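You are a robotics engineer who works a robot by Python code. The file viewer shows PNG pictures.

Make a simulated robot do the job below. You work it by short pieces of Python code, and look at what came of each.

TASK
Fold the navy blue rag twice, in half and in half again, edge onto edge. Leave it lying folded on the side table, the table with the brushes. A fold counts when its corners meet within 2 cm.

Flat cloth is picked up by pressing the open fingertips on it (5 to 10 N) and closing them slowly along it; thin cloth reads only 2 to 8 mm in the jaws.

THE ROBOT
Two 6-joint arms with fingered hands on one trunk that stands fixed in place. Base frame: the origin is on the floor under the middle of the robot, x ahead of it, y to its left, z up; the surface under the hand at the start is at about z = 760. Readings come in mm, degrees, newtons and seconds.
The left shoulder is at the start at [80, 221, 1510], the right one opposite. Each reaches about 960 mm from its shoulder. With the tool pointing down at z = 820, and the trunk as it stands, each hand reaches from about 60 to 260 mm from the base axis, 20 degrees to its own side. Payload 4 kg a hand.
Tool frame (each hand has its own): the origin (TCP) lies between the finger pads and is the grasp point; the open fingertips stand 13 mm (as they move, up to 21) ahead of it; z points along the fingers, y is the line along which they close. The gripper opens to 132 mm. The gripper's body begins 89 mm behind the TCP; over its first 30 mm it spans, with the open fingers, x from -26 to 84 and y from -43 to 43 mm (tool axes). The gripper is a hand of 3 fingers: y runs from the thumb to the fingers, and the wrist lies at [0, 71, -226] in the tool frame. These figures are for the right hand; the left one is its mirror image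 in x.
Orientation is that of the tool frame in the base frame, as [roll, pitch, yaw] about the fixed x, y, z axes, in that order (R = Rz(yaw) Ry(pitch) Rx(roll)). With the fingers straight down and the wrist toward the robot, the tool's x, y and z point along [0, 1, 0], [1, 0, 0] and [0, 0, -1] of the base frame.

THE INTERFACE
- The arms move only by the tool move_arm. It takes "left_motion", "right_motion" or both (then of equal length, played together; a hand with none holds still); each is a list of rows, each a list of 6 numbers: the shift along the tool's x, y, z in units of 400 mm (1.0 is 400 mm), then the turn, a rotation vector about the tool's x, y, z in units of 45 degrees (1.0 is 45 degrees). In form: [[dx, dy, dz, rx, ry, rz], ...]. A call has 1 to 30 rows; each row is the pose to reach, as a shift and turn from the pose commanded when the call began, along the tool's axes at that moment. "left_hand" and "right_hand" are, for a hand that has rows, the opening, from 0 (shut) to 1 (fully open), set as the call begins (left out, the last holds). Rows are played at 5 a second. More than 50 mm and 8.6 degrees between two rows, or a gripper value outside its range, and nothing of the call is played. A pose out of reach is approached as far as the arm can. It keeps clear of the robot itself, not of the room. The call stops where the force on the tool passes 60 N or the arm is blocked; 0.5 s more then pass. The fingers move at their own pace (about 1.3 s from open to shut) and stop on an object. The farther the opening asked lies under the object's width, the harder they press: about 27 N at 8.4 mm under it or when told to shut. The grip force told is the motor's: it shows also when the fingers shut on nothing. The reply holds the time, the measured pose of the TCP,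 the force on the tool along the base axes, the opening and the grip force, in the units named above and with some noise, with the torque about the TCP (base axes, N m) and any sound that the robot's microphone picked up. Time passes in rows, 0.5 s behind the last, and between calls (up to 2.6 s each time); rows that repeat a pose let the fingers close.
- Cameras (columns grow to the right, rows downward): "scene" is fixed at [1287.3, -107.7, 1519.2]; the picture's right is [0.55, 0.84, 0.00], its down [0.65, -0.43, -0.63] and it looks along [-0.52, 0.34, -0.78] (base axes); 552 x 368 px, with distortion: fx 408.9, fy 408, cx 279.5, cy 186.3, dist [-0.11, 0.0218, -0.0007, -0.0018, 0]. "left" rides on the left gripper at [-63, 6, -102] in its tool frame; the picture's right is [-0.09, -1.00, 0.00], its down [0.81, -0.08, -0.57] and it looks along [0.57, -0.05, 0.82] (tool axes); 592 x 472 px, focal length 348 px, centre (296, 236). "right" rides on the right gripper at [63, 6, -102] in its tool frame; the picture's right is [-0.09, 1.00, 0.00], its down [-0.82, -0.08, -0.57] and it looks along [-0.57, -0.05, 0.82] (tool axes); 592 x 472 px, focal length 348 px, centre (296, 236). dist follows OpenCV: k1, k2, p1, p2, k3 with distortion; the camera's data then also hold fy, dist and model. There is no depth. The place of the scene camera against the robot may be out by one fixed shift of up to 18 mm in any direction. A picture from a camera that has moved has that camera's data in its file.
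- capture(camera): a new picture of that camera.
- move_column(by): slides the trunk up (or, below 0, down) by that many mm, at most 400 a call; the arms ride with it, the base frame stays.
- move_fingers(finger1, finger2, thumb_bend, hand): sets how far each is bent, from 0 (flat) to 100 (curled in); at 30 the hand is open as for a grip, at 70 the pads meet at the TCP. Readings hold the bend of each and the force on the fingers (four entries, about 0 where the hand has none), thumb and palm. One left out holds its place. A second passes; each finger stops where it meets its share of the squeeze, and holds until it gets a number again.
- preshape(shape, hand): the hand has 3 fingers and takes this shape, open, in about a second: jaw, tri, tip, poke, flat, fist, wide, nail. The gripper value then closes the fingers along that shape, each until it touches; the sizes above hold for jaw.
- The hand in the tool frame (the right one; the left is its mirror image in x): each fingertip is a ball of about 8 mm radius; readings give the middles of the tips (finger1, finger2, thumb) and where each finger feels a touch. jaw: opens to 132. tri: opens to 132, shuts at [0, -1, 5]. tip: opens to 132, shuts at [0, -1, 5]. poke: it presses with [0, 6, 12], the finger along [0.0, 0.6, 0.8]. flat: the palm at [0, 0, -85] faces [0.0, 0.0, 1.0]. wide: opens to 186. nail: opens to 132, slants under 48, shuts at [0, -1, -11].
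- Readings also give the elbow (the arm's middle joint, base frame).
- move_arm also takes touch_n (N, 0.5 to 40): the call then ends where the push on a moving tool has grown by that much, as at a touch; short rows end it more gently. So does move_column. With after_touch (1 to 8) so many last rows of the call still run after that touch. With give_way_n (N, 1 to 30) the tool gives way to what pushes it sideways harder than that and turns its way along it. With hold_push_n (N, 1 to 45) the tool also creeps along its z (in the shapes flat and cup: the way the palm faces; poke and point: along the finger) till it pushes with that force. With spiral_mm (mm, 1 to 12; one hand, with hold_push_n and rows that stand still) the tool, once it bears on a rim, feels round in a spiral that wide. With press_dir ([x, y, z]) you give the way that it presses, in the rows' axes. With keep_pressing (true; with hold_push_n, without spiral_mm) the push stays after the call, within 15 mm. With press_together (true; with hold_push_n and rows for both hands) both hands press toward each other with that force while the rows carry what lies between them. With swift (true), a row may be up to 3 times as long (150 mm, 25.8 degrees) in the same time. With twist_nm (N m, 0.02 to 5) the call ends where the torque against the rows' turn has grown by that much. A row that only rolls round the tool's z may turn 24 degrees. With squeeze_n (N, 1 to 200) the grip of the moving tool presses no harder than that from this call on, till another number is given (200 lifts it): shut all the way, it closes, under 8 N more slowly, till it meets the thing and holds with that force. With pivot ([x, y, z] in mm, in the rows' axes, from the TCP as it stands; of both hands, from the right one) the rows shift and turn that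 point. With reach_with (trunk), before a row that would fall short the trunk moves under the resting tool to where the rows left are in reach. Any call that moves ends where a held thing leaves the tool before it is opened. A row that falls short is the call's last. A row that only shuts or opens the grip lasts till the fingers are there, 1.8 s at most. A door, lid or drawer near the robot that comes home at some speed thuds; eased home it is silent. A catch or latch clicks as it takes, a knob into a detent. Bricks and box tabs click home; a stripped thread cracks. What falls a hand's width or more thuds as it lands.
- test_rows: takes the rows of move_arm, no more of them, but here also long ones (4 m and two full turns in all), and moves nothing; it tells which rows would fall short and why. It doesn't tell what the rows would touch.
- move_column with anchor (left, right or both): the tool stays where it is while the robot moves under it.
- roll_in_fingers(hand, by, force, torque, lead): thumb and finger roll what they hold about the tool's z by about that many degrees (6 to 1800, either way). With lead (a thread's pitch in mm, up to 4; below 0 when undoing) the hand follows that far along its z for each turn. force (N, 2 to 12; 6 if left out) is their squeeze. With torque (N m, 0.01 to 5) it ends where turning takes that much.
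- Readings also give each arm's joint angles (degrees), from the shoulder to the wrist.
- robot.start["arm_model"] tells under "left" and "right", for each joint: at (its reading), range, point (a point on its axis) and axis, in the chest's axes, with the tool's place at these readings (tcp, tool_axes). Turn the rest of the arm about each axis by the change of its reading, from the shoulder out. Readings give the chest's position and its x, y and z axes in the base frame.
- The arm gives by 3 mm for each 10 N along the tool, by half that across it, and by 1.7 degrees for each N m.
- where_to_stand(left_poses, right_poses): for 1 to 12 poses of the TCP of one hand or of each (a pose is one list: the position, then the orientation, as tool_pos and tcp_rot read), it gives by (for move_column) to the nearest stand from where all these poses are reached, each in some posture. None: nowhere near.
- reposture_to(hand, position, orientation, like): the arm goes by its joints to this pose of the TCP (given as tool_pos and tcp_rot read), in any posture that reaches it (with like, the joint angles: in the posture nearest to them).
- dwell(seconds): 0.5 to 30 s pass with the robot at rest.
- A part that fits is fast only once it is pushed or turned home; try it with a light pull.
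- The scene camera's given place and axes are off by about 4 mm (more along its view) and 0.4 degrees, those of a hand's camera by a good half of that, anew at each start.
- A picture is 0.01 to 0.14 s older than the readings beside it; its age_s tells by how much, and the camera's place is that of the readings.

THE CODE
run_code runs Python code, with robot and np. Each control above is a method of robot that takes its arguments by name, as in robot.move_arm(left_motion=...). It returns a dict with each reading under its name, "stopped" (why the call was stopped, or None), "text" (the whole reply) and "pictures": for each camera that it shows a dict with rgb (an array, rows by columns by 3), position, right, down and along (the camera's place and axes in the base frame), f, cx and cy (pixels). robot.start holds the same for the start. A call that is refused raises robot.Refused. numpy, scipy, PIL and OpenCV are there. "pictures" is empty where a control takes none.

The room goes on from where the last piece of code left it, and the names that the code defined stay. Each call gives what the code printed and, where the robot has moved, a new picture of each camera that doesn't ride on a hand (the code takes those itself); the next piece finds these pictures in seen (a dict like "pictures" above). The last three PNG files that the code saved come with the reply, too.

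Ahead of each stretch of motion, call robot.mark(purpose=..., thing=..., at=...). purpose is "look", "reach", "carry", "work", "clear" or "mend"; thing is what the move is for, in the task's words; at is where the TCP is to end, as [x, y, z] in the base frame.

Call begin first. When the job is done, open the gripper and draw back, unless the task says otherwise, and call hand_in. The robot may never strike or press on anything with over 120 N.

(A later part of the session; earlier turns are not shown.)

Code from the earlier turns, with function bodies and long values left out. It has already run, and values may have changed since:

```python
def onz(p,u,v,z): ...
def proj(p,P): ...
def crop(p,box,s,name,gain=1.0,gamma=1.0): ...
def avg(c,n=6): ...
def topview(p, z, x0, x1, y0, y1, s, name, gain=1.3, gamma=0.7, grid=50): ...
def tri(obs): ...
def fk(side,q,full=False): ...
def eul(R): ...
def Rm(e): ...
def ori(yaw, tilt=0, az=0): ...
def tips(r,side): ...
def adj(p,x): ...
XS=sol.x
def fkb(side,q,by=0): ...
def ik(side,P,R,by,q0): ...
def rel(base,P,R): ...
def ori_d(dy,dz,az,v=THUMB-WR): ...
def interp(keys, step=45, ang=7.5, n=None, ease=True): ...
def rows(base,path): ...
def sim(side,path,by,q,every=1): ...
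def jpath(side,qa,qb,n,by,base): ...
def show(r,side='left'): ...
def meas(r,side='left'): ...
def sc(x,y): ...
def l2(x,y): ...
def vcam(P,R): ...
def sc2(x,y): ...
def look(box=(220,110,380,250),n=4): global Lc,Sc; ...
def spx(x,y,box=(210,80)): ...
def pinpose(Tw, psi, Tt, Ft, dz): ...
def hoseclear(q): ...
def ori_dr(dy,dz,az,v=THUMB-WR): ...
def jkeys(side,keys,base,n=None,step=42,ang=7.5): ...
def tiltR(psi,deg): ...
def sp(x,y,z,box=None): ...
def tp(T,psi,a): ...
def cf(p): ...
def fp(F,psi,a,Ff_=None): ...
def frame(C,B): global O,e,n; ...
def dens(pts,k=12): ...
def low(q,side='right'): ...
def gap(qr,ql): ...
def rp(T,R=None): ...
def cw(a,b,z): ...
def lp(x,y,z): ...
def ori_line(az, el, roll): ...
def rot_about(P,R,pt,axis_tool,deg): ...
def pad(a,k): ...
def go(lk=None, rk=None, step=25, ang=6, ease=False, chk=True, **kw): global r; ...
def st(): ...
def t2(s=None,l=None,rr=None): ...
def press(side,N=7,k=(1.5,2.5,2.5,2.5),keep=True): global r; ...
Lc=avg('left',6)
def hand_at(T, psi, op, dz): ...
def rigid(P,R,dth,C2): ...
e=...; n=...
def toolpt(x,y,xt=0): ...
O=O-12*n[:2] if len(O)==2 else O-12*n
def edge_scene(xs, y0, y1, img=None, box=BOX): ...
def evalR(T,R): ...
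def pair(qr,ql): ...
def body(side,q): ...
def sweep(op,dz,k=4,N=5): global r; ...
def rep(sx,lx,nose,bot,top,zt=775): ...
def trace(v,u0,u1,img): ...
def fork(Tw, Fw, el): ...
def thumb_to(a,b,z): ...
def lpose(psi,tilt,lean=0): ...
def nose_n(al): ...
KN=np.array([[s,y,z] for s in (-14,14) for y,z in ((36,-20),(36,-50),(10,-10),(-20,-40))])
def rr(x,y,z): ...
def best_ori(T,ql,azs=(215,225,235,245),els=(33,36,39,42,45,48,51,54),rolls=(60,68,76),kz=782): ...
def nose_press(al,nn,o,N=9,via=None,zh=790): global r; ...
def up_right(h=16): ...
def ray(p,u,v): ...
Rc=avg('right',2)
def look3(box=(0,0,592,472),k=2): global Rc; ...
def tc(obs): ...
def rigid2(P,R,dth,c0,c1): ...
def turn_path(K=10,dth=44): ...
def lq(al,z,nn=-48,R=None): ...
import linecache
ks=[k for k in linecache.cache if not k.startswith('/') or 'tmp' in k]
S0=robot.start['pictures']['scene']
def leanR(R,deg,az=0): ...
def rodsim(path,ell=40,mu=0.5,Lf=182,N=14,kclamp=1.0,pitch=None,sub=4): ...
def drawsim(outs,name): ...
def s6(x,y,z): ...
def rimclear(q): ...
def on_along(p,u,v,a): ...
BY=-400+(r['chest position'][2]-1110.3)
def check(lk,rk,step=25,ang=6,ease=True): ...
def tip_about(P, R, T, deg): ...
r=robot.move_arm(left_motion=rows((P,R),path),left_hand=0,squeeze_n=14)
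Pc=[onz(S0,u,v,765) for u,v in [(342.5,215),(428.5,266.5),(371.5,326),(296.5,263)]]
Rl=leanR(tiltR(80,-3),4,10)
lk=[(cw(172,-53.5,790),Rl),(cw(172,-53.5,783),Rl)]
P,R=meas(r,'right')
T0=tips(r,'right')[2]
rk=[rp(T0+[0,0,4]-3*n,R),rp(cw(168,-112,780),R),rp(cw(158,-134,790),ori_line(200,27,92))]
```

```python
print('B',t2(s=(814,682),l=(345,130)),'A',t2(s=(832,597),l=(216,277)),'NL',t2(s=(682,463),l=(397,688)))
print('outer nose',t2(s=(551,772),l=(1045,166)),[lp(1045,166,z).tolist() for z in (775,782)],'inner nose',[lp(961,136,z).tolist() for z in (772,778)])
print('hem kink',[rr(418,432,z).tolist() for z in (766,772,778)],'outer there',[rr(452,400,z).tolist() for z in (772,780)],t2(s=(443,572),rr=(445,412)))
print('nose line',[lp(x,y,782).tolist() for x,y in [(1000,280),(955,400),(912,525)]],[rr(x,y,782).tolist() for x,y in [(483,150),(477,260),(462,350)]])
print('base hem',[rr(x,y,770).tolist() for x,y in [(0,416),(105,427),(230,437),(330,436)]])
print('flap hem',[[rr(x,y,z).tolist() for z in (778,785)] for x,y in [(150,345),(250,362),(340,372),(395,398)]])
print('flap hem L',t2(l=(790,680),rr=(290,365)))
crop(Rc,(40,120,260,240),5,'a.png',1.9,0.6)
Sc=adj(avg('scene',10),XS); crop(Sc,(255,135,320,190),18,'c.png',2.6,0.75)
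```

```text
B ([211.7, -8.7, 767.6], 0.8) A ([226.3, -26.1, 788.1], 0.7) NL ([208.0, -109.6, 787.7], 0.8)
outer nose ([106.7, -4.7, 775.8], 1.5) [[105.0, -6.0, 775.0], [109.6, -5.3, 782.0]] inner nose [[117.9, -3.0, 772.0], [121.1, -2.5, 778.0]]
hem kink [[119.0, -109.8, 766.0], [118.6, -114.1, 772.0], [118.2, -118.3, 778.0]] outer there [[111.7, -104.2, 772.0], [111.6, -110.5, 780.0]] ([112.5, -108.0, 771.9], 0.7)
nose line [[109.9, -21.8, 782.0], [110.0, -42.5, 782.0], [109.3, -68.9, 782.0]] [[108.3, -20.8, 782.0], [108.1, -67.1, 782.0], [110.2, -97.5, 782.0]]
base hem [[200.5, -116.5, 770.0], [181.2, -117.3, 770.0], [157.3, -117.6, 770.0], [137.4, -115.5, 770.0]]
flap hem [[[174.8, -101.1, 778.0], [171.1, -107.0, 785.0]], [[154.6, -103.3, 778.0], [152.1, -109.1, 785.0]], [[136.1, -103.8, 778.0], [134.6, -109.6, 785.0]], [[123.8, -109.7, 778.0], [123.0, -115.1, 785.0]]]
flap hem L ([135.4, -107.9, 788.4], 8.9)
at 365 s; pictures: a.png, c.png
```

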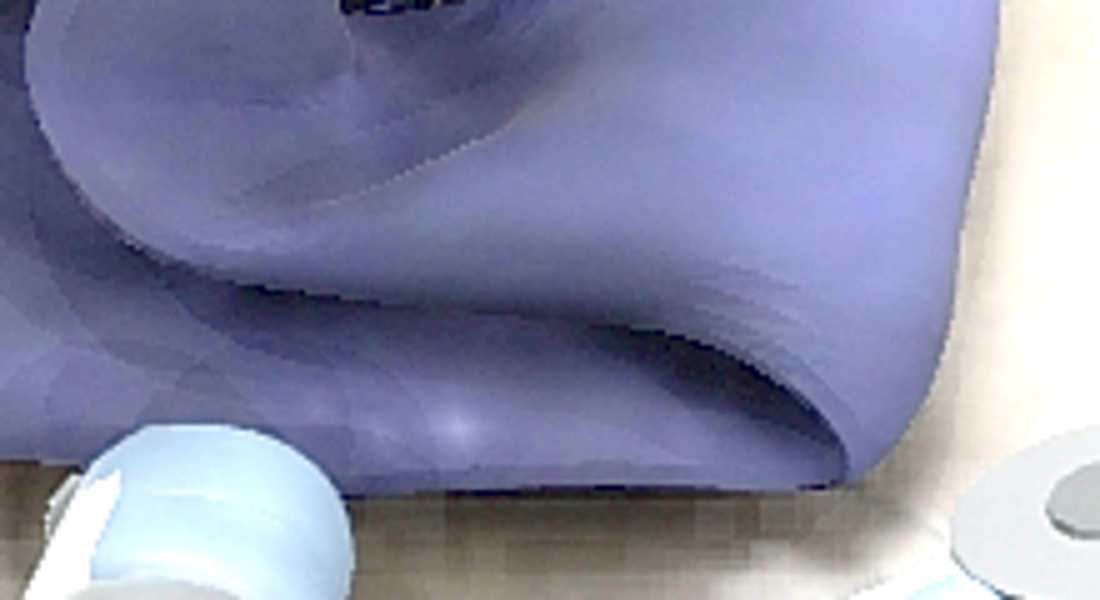

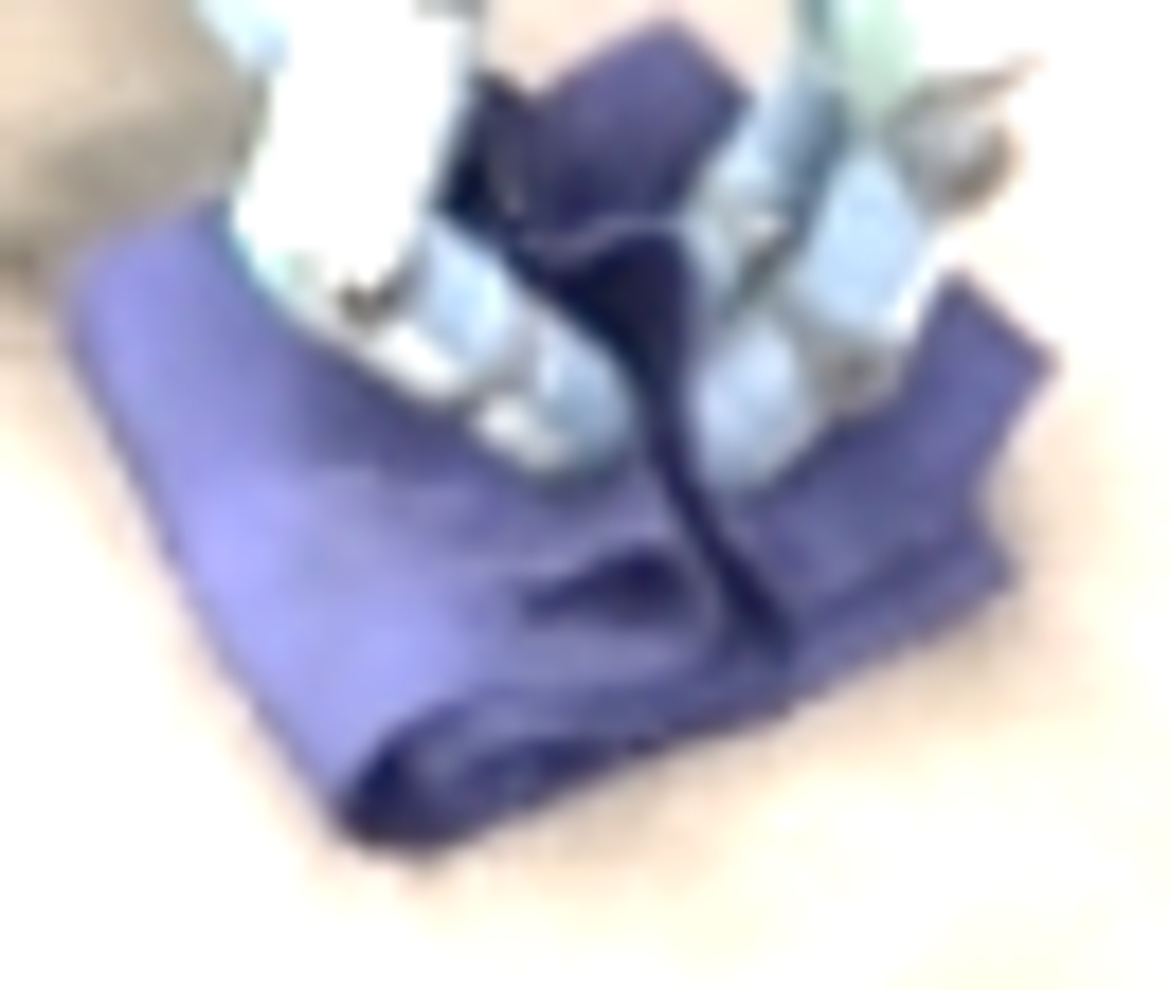

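```python
print('NR',t2(l=(733,720),rr=(218,76)),'turn',t2(l=(543,672),rr=(92,265)),'mid tail',t2(l=(620,722),rr=(150,160)))
def on_n(p,u,v,b):
    o,d=ray(p,u,v); t=(b-(o-O)@n)/(d@n); return cf(o+t*d)
H=[(422,432,-114),(400,400,-112),(340,368,-109),(250,355,-107),(160,338,-106),(108,300,-105),(98,260,-104),(118,212,-102),(170,138,-99),(218,76,-96)]
pts=np.array([on_n(Rc,*l2(x,y),b) for x,y,b in H]); print(pts, np.linalg.norm(np.diff(pts,axis=0),axis=1).sum())
print('mark',rr(262,410,774))
crop(Lc,(180,250,440,400),4,'b.png',1.9,0.6); crop(Rc,(20,0,260,230),5,'a.png',1.9,0.6)
```

```text
NR ([154.2, -74.7, 824.1], 2.6) turn ([179.6, -97.2, 795.4], 1.1) mid tail ([166.7, -88.0, 813.8], 0.9)
[[ 117.8 -114.   772. ]
 [ 122.5 -112.   780.4]
 [ 134.6 -109.   785.6]
 [ 152.6 -107.   784.7]
 [ 169.2 -106.   786.2]
 [ 176.  -105.   794.5]
 [ 174.9 -104.   803.4]
 [ 169.1 -102.   813. ]
 [ 158.   -99.   826.6]
 [ 149.3  -96.   836.4]] 120.61470161680461
mark [ 151.1 -112.8  774. ]
at 365 s; pictures: b.png, a.png
```

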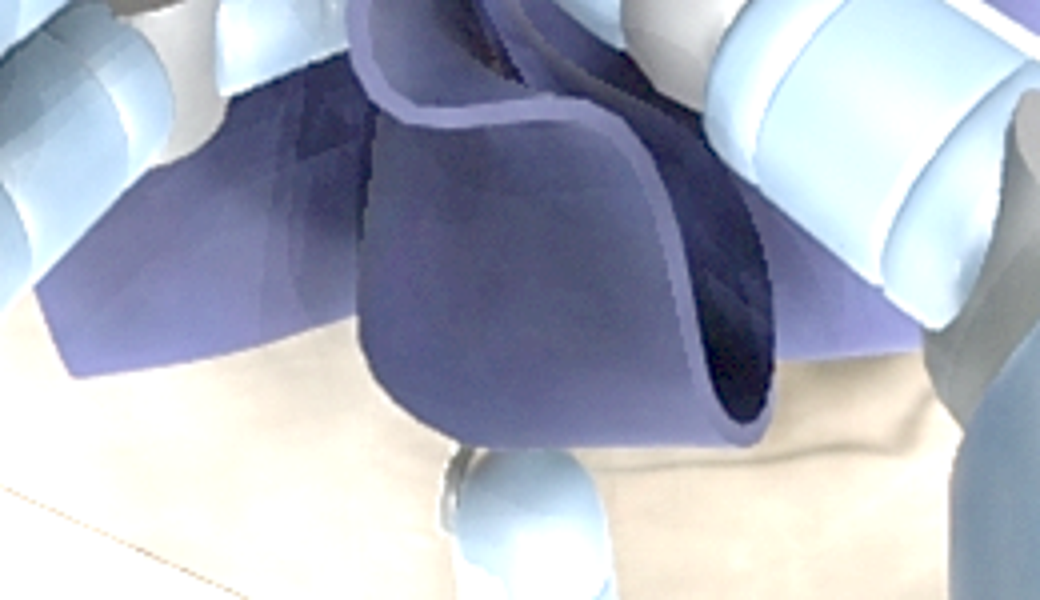

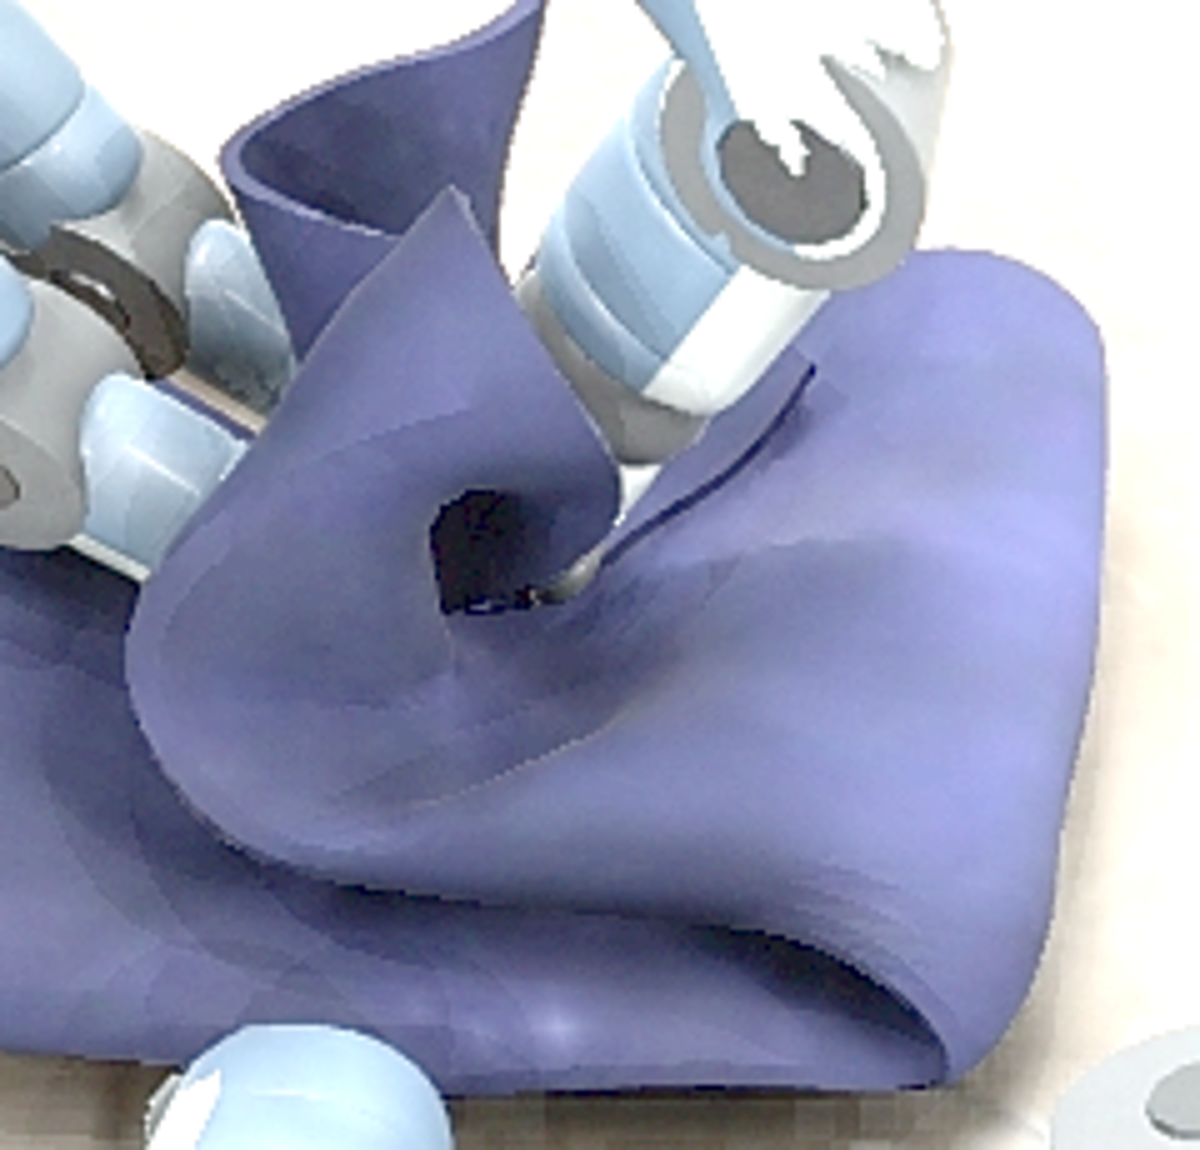

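```python
P,R=meas(r,'left')
robot.mark(purpose="work",thing="navy blue rag",at=[float(v) for v in P+[0,0,12]])
r=robot.move_arm(left_motion=rows((P,R),[(P+[0,0,4],R),(P+[0,0,9],R),(P+[0,0,13],R)])); st()
look3()
```

```text
t 366.4 None L [[178.0, -42.9, 791.9], [179.6, -66.8, 790.7], [161.3, -54.9, 791.9]] [0.0, -0.1, 0.6] R thumb [157.5, -132.6, 785.1] [-0.4, -1.1, 0.1]
at 366 s; pictures: scene, b.png, c.png, a.png
```

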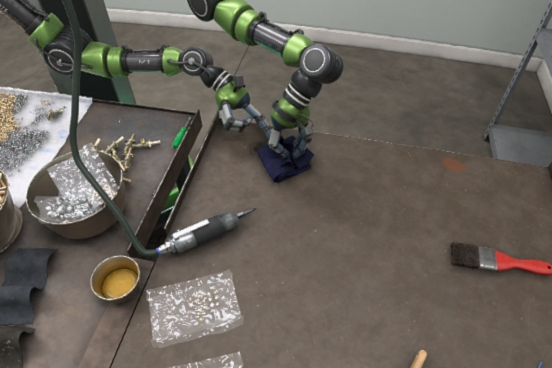

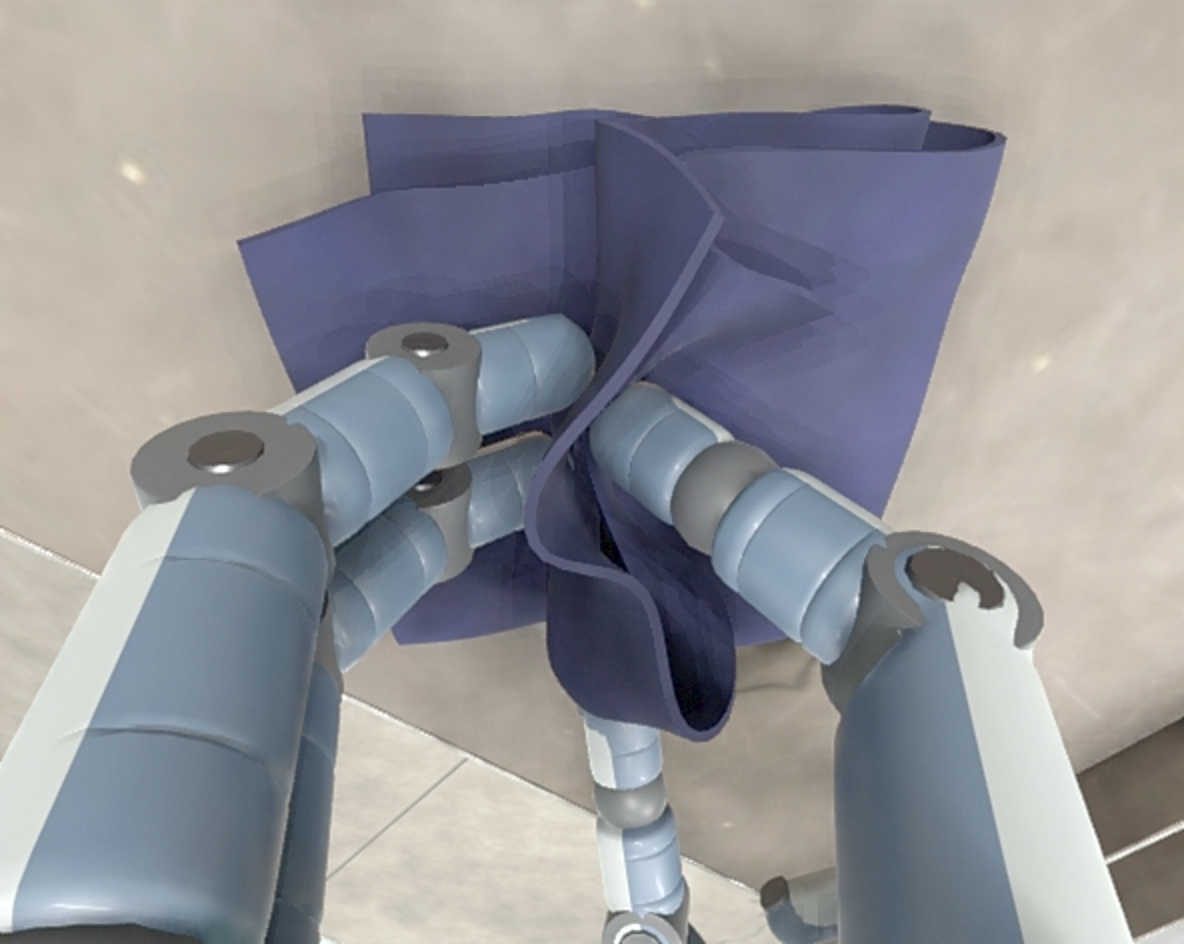

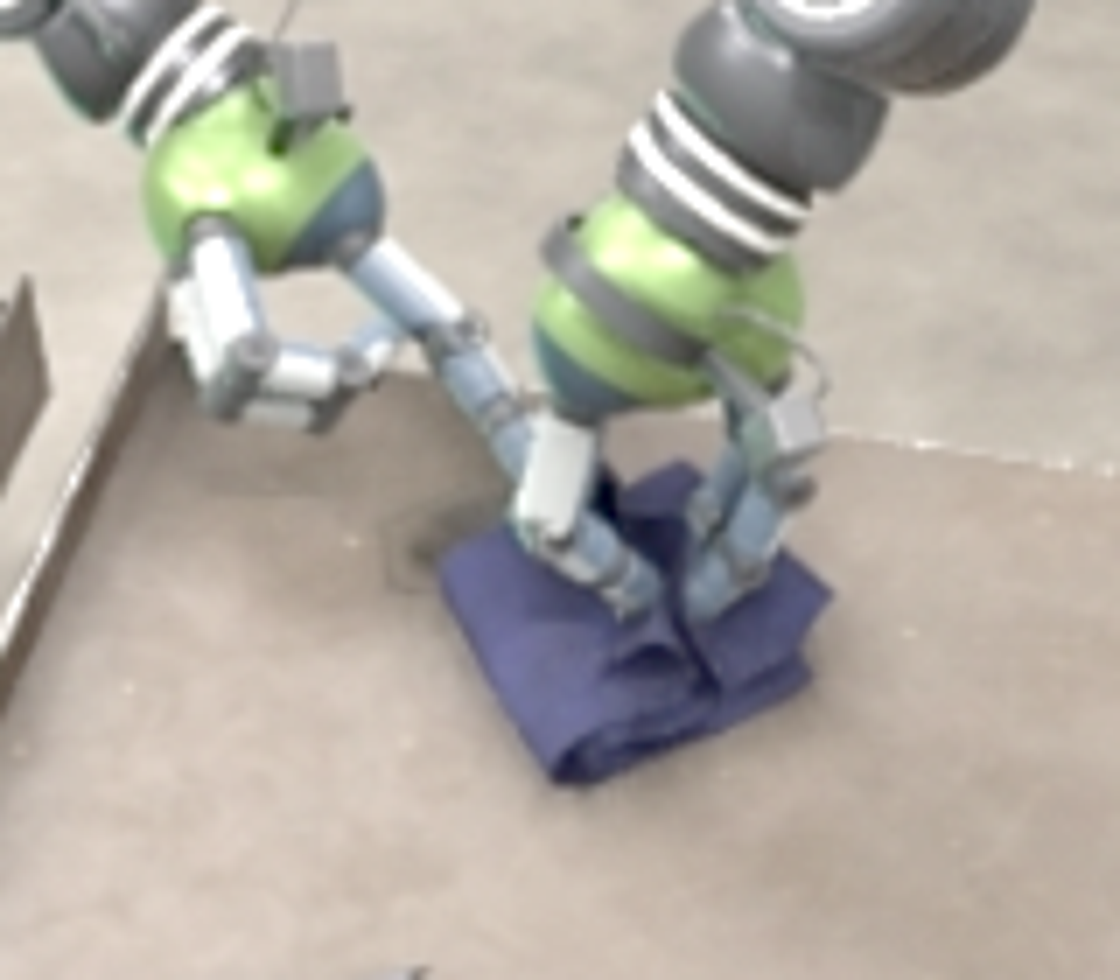

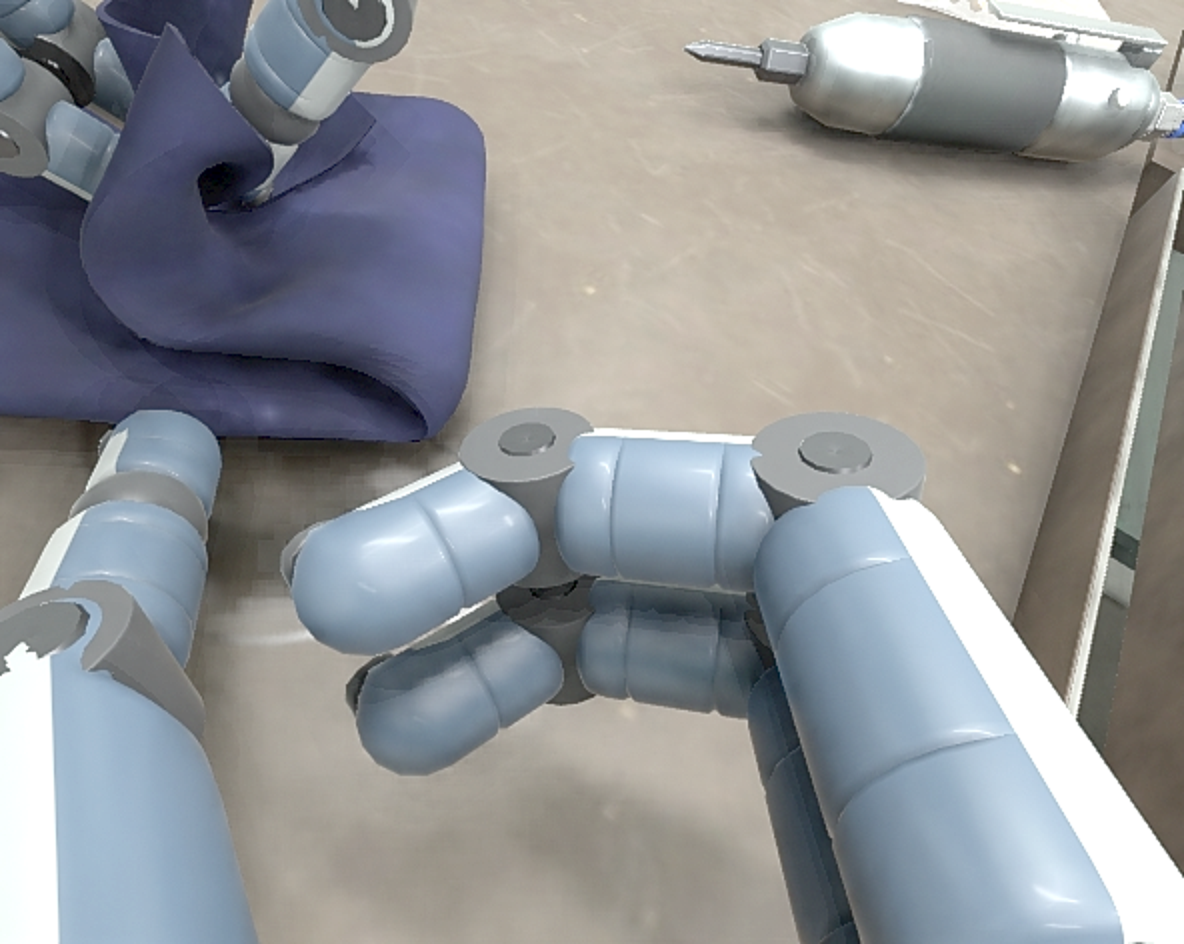

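```python
ql0=np.array(r['left_joint angles']); qr0=np.array(r['right_joint angles']); LH=9
for al,nn,z,psi in [(28,-56,778,88),(30,-56,797,88),(45,-56,825,88)]:
    q,e1=lq(al,z,nn,ori(psi)); res=[]
    for az in (184,190,196,202):
        for el in (20,23,26,29):
            R_=ori_line(az,el,92); P_,_=rp(cw(118,-90,773),R_); q2,e2=ik('right',P_,R_,BY,qr0); kn=P_+KN@R_.T
            if e2<1 and low(q2)>=816 and rimclear(q2)>=15: res.append((gap(q2,q),az,el,rimclear(q2),round(max(cf(k)[1] for k in kn)),round(kn[:,2].min()),pair(q2,q)[1::2]))
    res.sort(reverse=True); print((al,z),res[:6])
lk=[(cw(160,-56,830),leanR(ori(83),2,10)),(cw(125,-57,858),ori(86)),(cw(80,-57,856),ori(88)),(cw(45,-57,828),ori(90)),(cw(28,-57,795),ori(90))]
rk=[rp(cw(145,-140,787),ori_line(204,27,92)),rp(cw(130,-143,787),ori_line(209,27,92)),rp(cw(120,-143,787),ori_line(212,27,92)),rp(cw(116,-143,787),ori_line(213,27,92)),rp(cw(115,-143,787),ori_line(213,27,92))]
a,b=check(lk,rk,20,6)
```

```text
(28, 778) [(26, 190, 20, 16, -116, 782, ('fa6', 'up5')), (21, 196, 23, 23, -106, 785, ('fa7', 'fa2')), (19, 202, 23, 22, -98, 785, ('fing', 'fing2')), (17, 202, 26, 31, -96, 788, ('fing', 'fing2')), (15, 190, 23, 26, -114, 785, ('fa6', 'fa1')), (11, 184, 20, 21, -123, 782, ('fa5', 'up5'))]
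(30, 797) [(27, 196, 23, 23, -106, 785, ('fa7', 'fa1')), (27, 190, 20, 16, -116, 782, ('fa6', 'up5')), (18, 202, 26, 31, -96, 788, ('fing', 'fing')), (18, 202, 23, 22, -98, 785, ('fing', 'fing')), (18, 190, 23, 26, -114, 785, ('fa6', 'up5')), (14, 196, 26, 33, -104, 788, ('fa7', 'fa2'))]
(45, 825) [(34, 190, 20, 16, -116, 782, ('fa6', 'up5')), (31, 196, 23, 23, -106, 785, ('fing', 'fing')), (26, 196, 26, 33, -104, 788, ('fa7', 'fa1')), (25, 190, 23, 26, -114, 785, ('fa6', 'up5')), (23, 202, 23, 22, -98, 785, ('fing', 'fing')), (21, 202, 26, 31, -96, 788, ('fing', 'fing'))]
[170.0, -55.0, 802.0] [156.0, -133.0, 786.0] 0.0 0.0 (52, 'thumb') low 872 rim 47 hose 263 kn 802
[166.0, -56.0, 816.0] [153.0, -135.0, 786.0] 0.0 0.0 (53, 'fa7') low 869 rim 44 hose 262 kn 802
[159.0, -56.0, 832.0] [150.0, -138.0, 786.0] 0.0 0.0 (50, 'fa7') low 865 rim 41 hose 260 kn 802
[146.0, -57.0, 847.0] [146.0, -140.0, 787.0] 0.0 0.0 (49, 'fa7') low 860 rim 38 hose 257 kn 803
[130.0, -57.0, 857.0] [143.0, -141.0, 787.0] 0.0 0.0 (46, 'fa7') low 857 rim 35 hose 254 kn 803
[112.0, -57.0, 858.0] [139.0, -142.0, 787.0] 0.0 0.0 (41, 'fa7') low 853 rim 32 hose 249 kn 803
[92.0, -57.0, 857.0] [136.0, -142.0, 787.0] 0.0 0.0 (35, 'fa7') low 850 rim 30 hose 245 kn 803
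[75.0, -57.0, 855.0] [132.0, -143.0, 787.0] 0.0 0.0 (32, 'fa7') low 848 rim 28 hose 240 kn 803
[59.0, -57.0, 844.0] [128.0, -143.0, 787.0] 0.0 0.0 (29, 'fa7') low 845 rim 26 hose 235 kn 803
[46.0, -57.0, 830.0] [124.0, -143.0, 787.0] 0.0 0.0 (28, 'fa7') low 843 rim 25 hose 230 kn 803
[36.0, -57.0, 814.0] [120.0, -143.0, 787.0] 0.0 0.0 (27, 'fa7') low 841 rim 23 hose 224 kn 803
[30.0, -57.0, 802.0] [116.0, -143.0, 787.0] 0.0 0.0 (26, 'fa7') low 839 rim 22 hose 219 kn 803
[28.0, -57.0, 795.0] [115.0, -143.0, 787.0] 0.0 0.0 (26, 'fa7') low 839 rim 22 hose 218 kn 803
at 366 s; pictures: none, as the robot has not moved
```

```python
robot.mark(purpose="mend",thing="navy blue rag",at=[float(v) for v in lk[-1][0]])
go(lk,rk,step=17,ang=6,ease=True); print(r['left_grip_width'])
look3()
```

```text
rows 15 err 0.0 gap 26.0 hose 218.0 low 839.0
t 370.6 None L [[39.3, -44.6, 790.9], [36.8, -68.4, 791.2], [20.8, -53.5, 791.3]] [-0.1, 0.0, 0.1] R thumb [117.2, -143.7, 788.8] [-0.9, -0.1, -0.4]
5.9
at 371 s; pictures: scene, b.png, c.png, a.png
```

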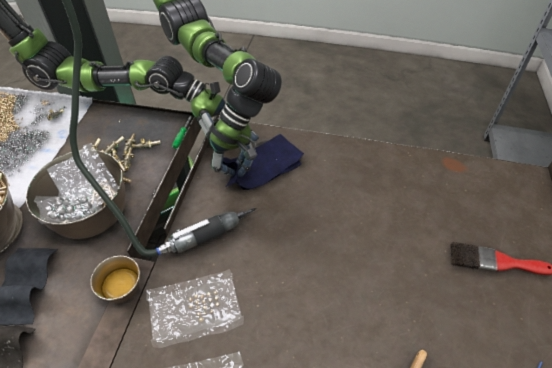

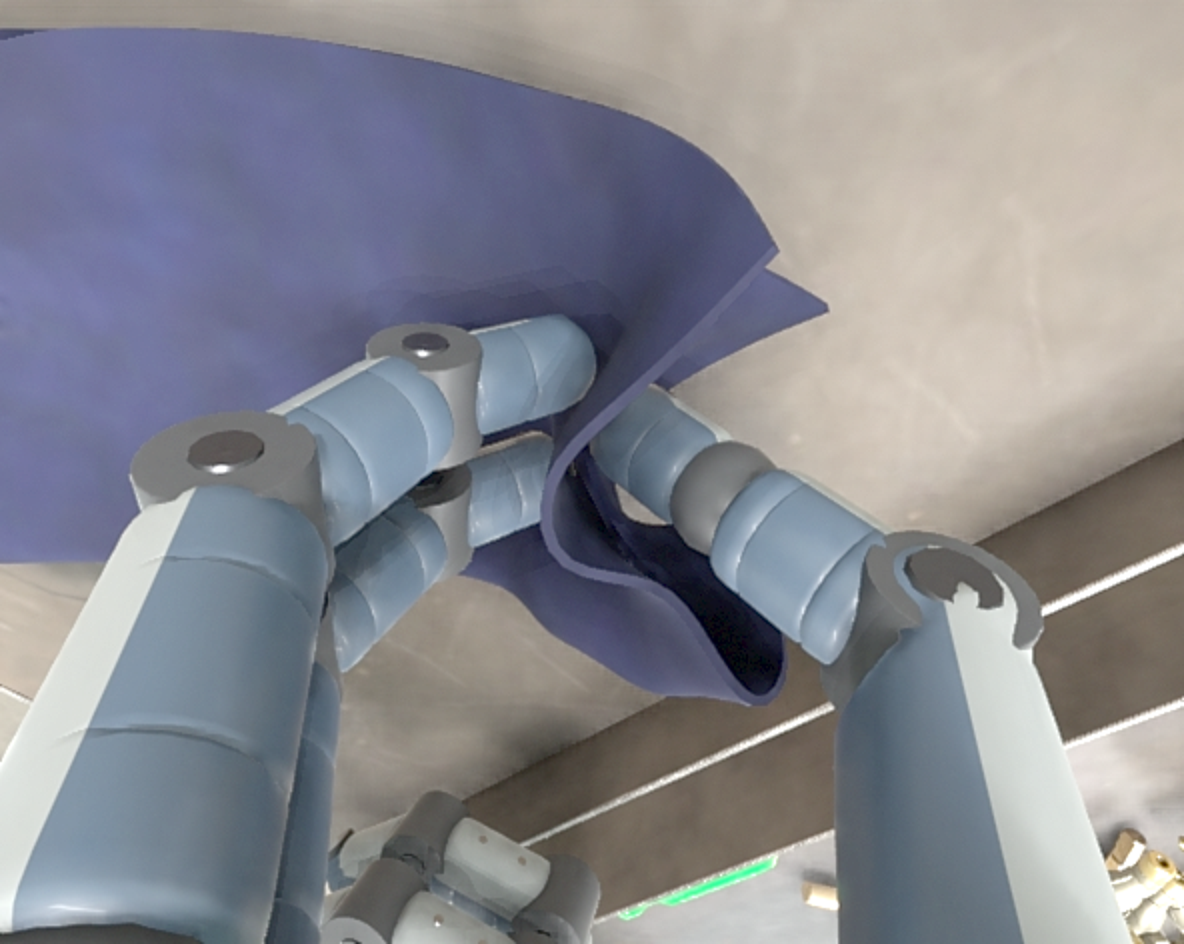

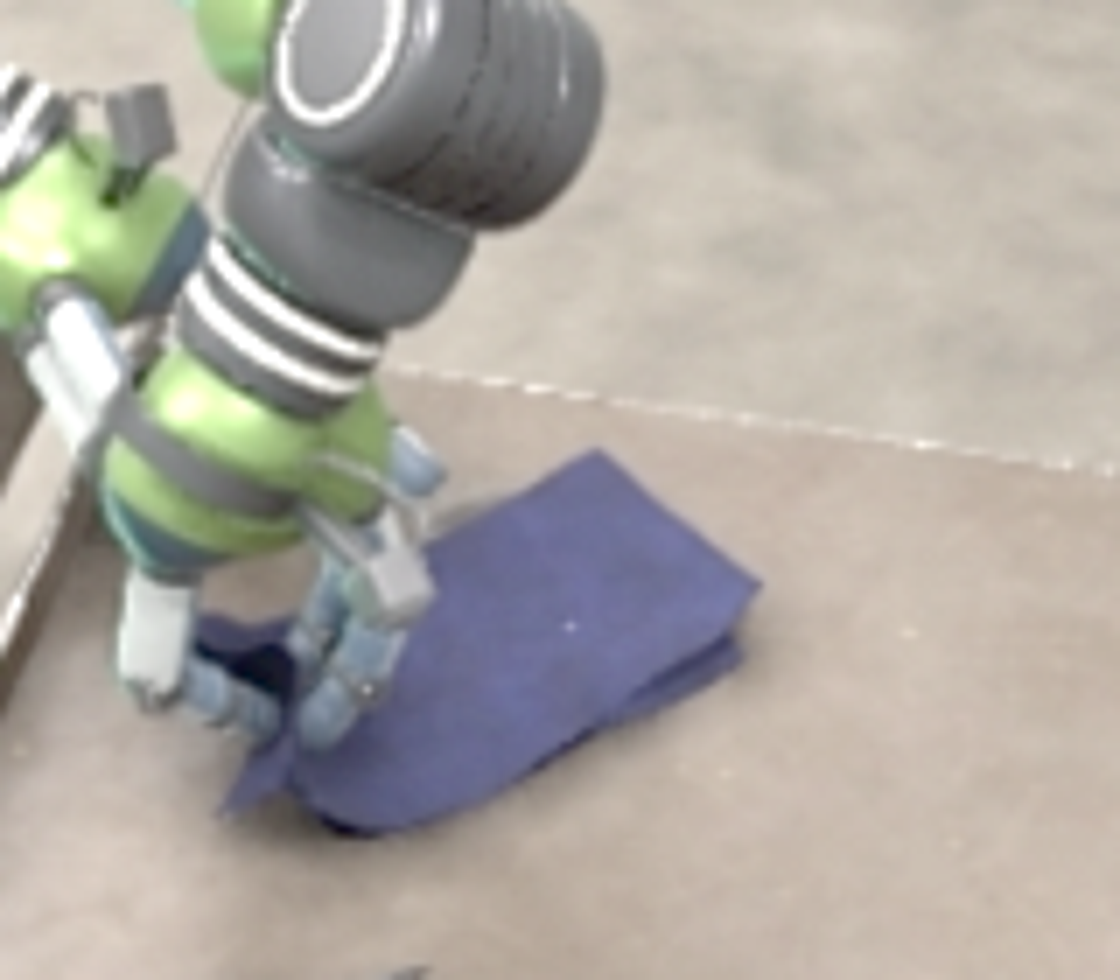

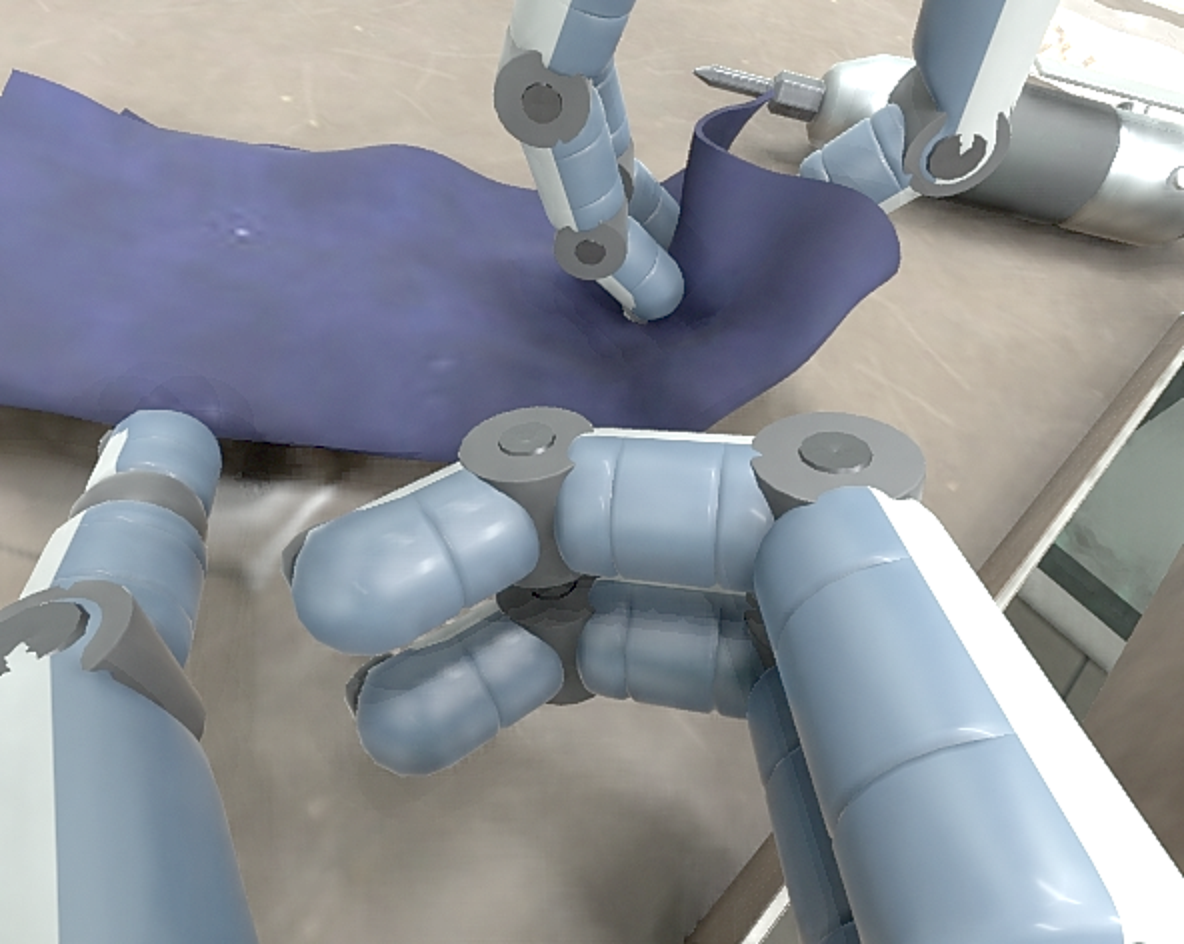

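```python
print('B',t2(s=(746,657),rr=(125,109)),'A',t2(s=(764,583),rr=(13,70)),'NL',[cf(sp(598,449,z)).tolist() for z in (775,785)],'speck',t2(s=(570,626),rr=(240,232)))
print('marks',rr(210,412,778),rr(440,363,782))
print('hem scene',[cf(sp(x,y,777)).tolist() for x,y in [(520,492),(440,540)]],'hem right',[rr(x,y,772).tolist() for x,y in [(0,405),(100,421),(230,439),(350,452),(460,462)]],'hem left',[lp(x,y,777).tolist() for x,y in [(0,562),(105,562)]])
print('free bottom',[cf(sp(x,y,766)).tolist() for x,y in [(680,698),(610,730),(530,775)]],lp(0,28,766),'top',[lp(x,y,780).tolist() for x,y in [(30,33),(200,29),(400,57),(600,108)]])
Sc=adj(avg('scene',10),XS); crop(Sc,(250,128,315,185),18,'c.png',2.6,0.75)
```

```text
B ([196.4, -30.0, 768.6], 2.3) A ([210.6, -46.7, 784.1], 1.8) NL [[188.0, -140.1, 775.0], [183.6, -130.7, 785.0]] speck ([145.2, -67.4, 770.4], 2.2)
marks [ 124.2 -127.   778. ] [  83.2 -101.7  782. ]
hem scene [[151.5, -129.4, 777.0], [115.3, -118.8, 777.0]] hem right [[165.5, -134.4, 772.0], [146.3, -132.2, 772.0], [120.7, -128.7, 772.0], [96.3, -124.3, 772.0], [73.0, -119.7, 772.0]] hem left [[150.0, -131.7, 777.0], [126.5, -126.1, 777.0]]
free bottom [[165.5, -22.7, 766.0], [136.9, -19.5, 766.0], [103.5, -12.3, 766.0]] [132.1 -21.1 766. ] top [[118.6, -17.8, 780.0], [95.2, -11.7, 780.0], [67.6, -8.5, 780.0], [38.0, -8.2, 780.0]]
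at 371 s; pictures: c.png
```

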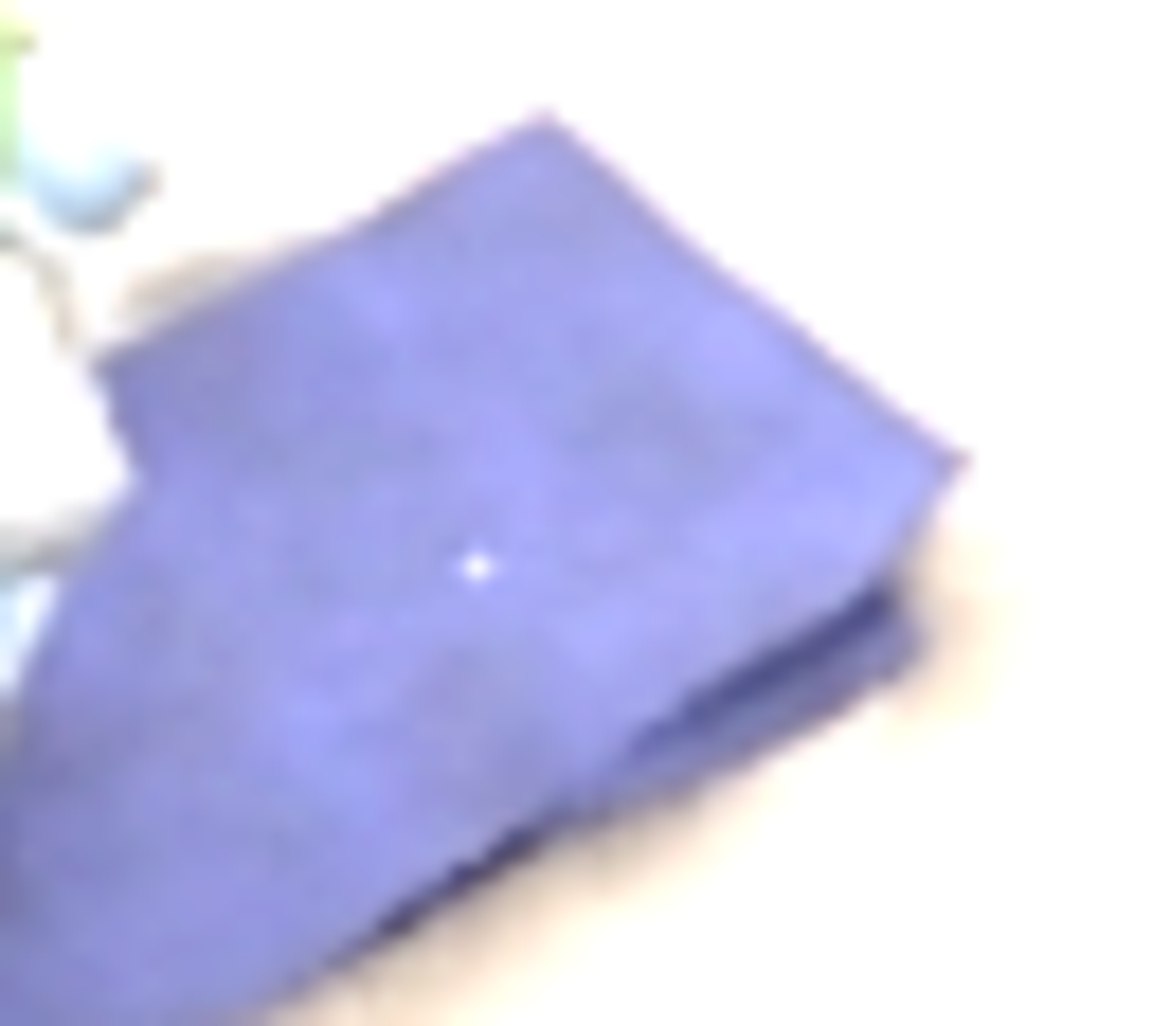

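```python
P,R=meas(r,'left'); LH=30
robot.mark(purpose="mend",thing="navy blue rag",at=[float(v) for v in cw(50,-58,830)])
r=robot.move_arm(left_motion=rows((P,R),[(P+[0,0,-6]-1*e,R),(P+[0,0,-11]-2*e,R)]))
P,R=meas(r,'left')
path=[(P-4*e,R),(P-8*e+[0,0,2],R),(P-10*e+[0,0,8],R),(P-8*e+[0,0,22],R),(P+4*e+[0,0,38],R),(P+20*e+[0,0,46],R)]
r=robot.move_arm(left_motion=rows((P,R),path),left_hand=44/132); st()
look3()
```

```text
t 373.4 None L [[77.9, -48.8, 826.4], [74.5, -73.2, 826.9], [16.5, -52.1, 828.0]] [-0.4, -0.6, 0.6] R thumb [117.3, -143.7, 788.7] [0.1, 0.1, -0.3]
at 373 s; pictures: scene, b.png, c.png, a.png
```

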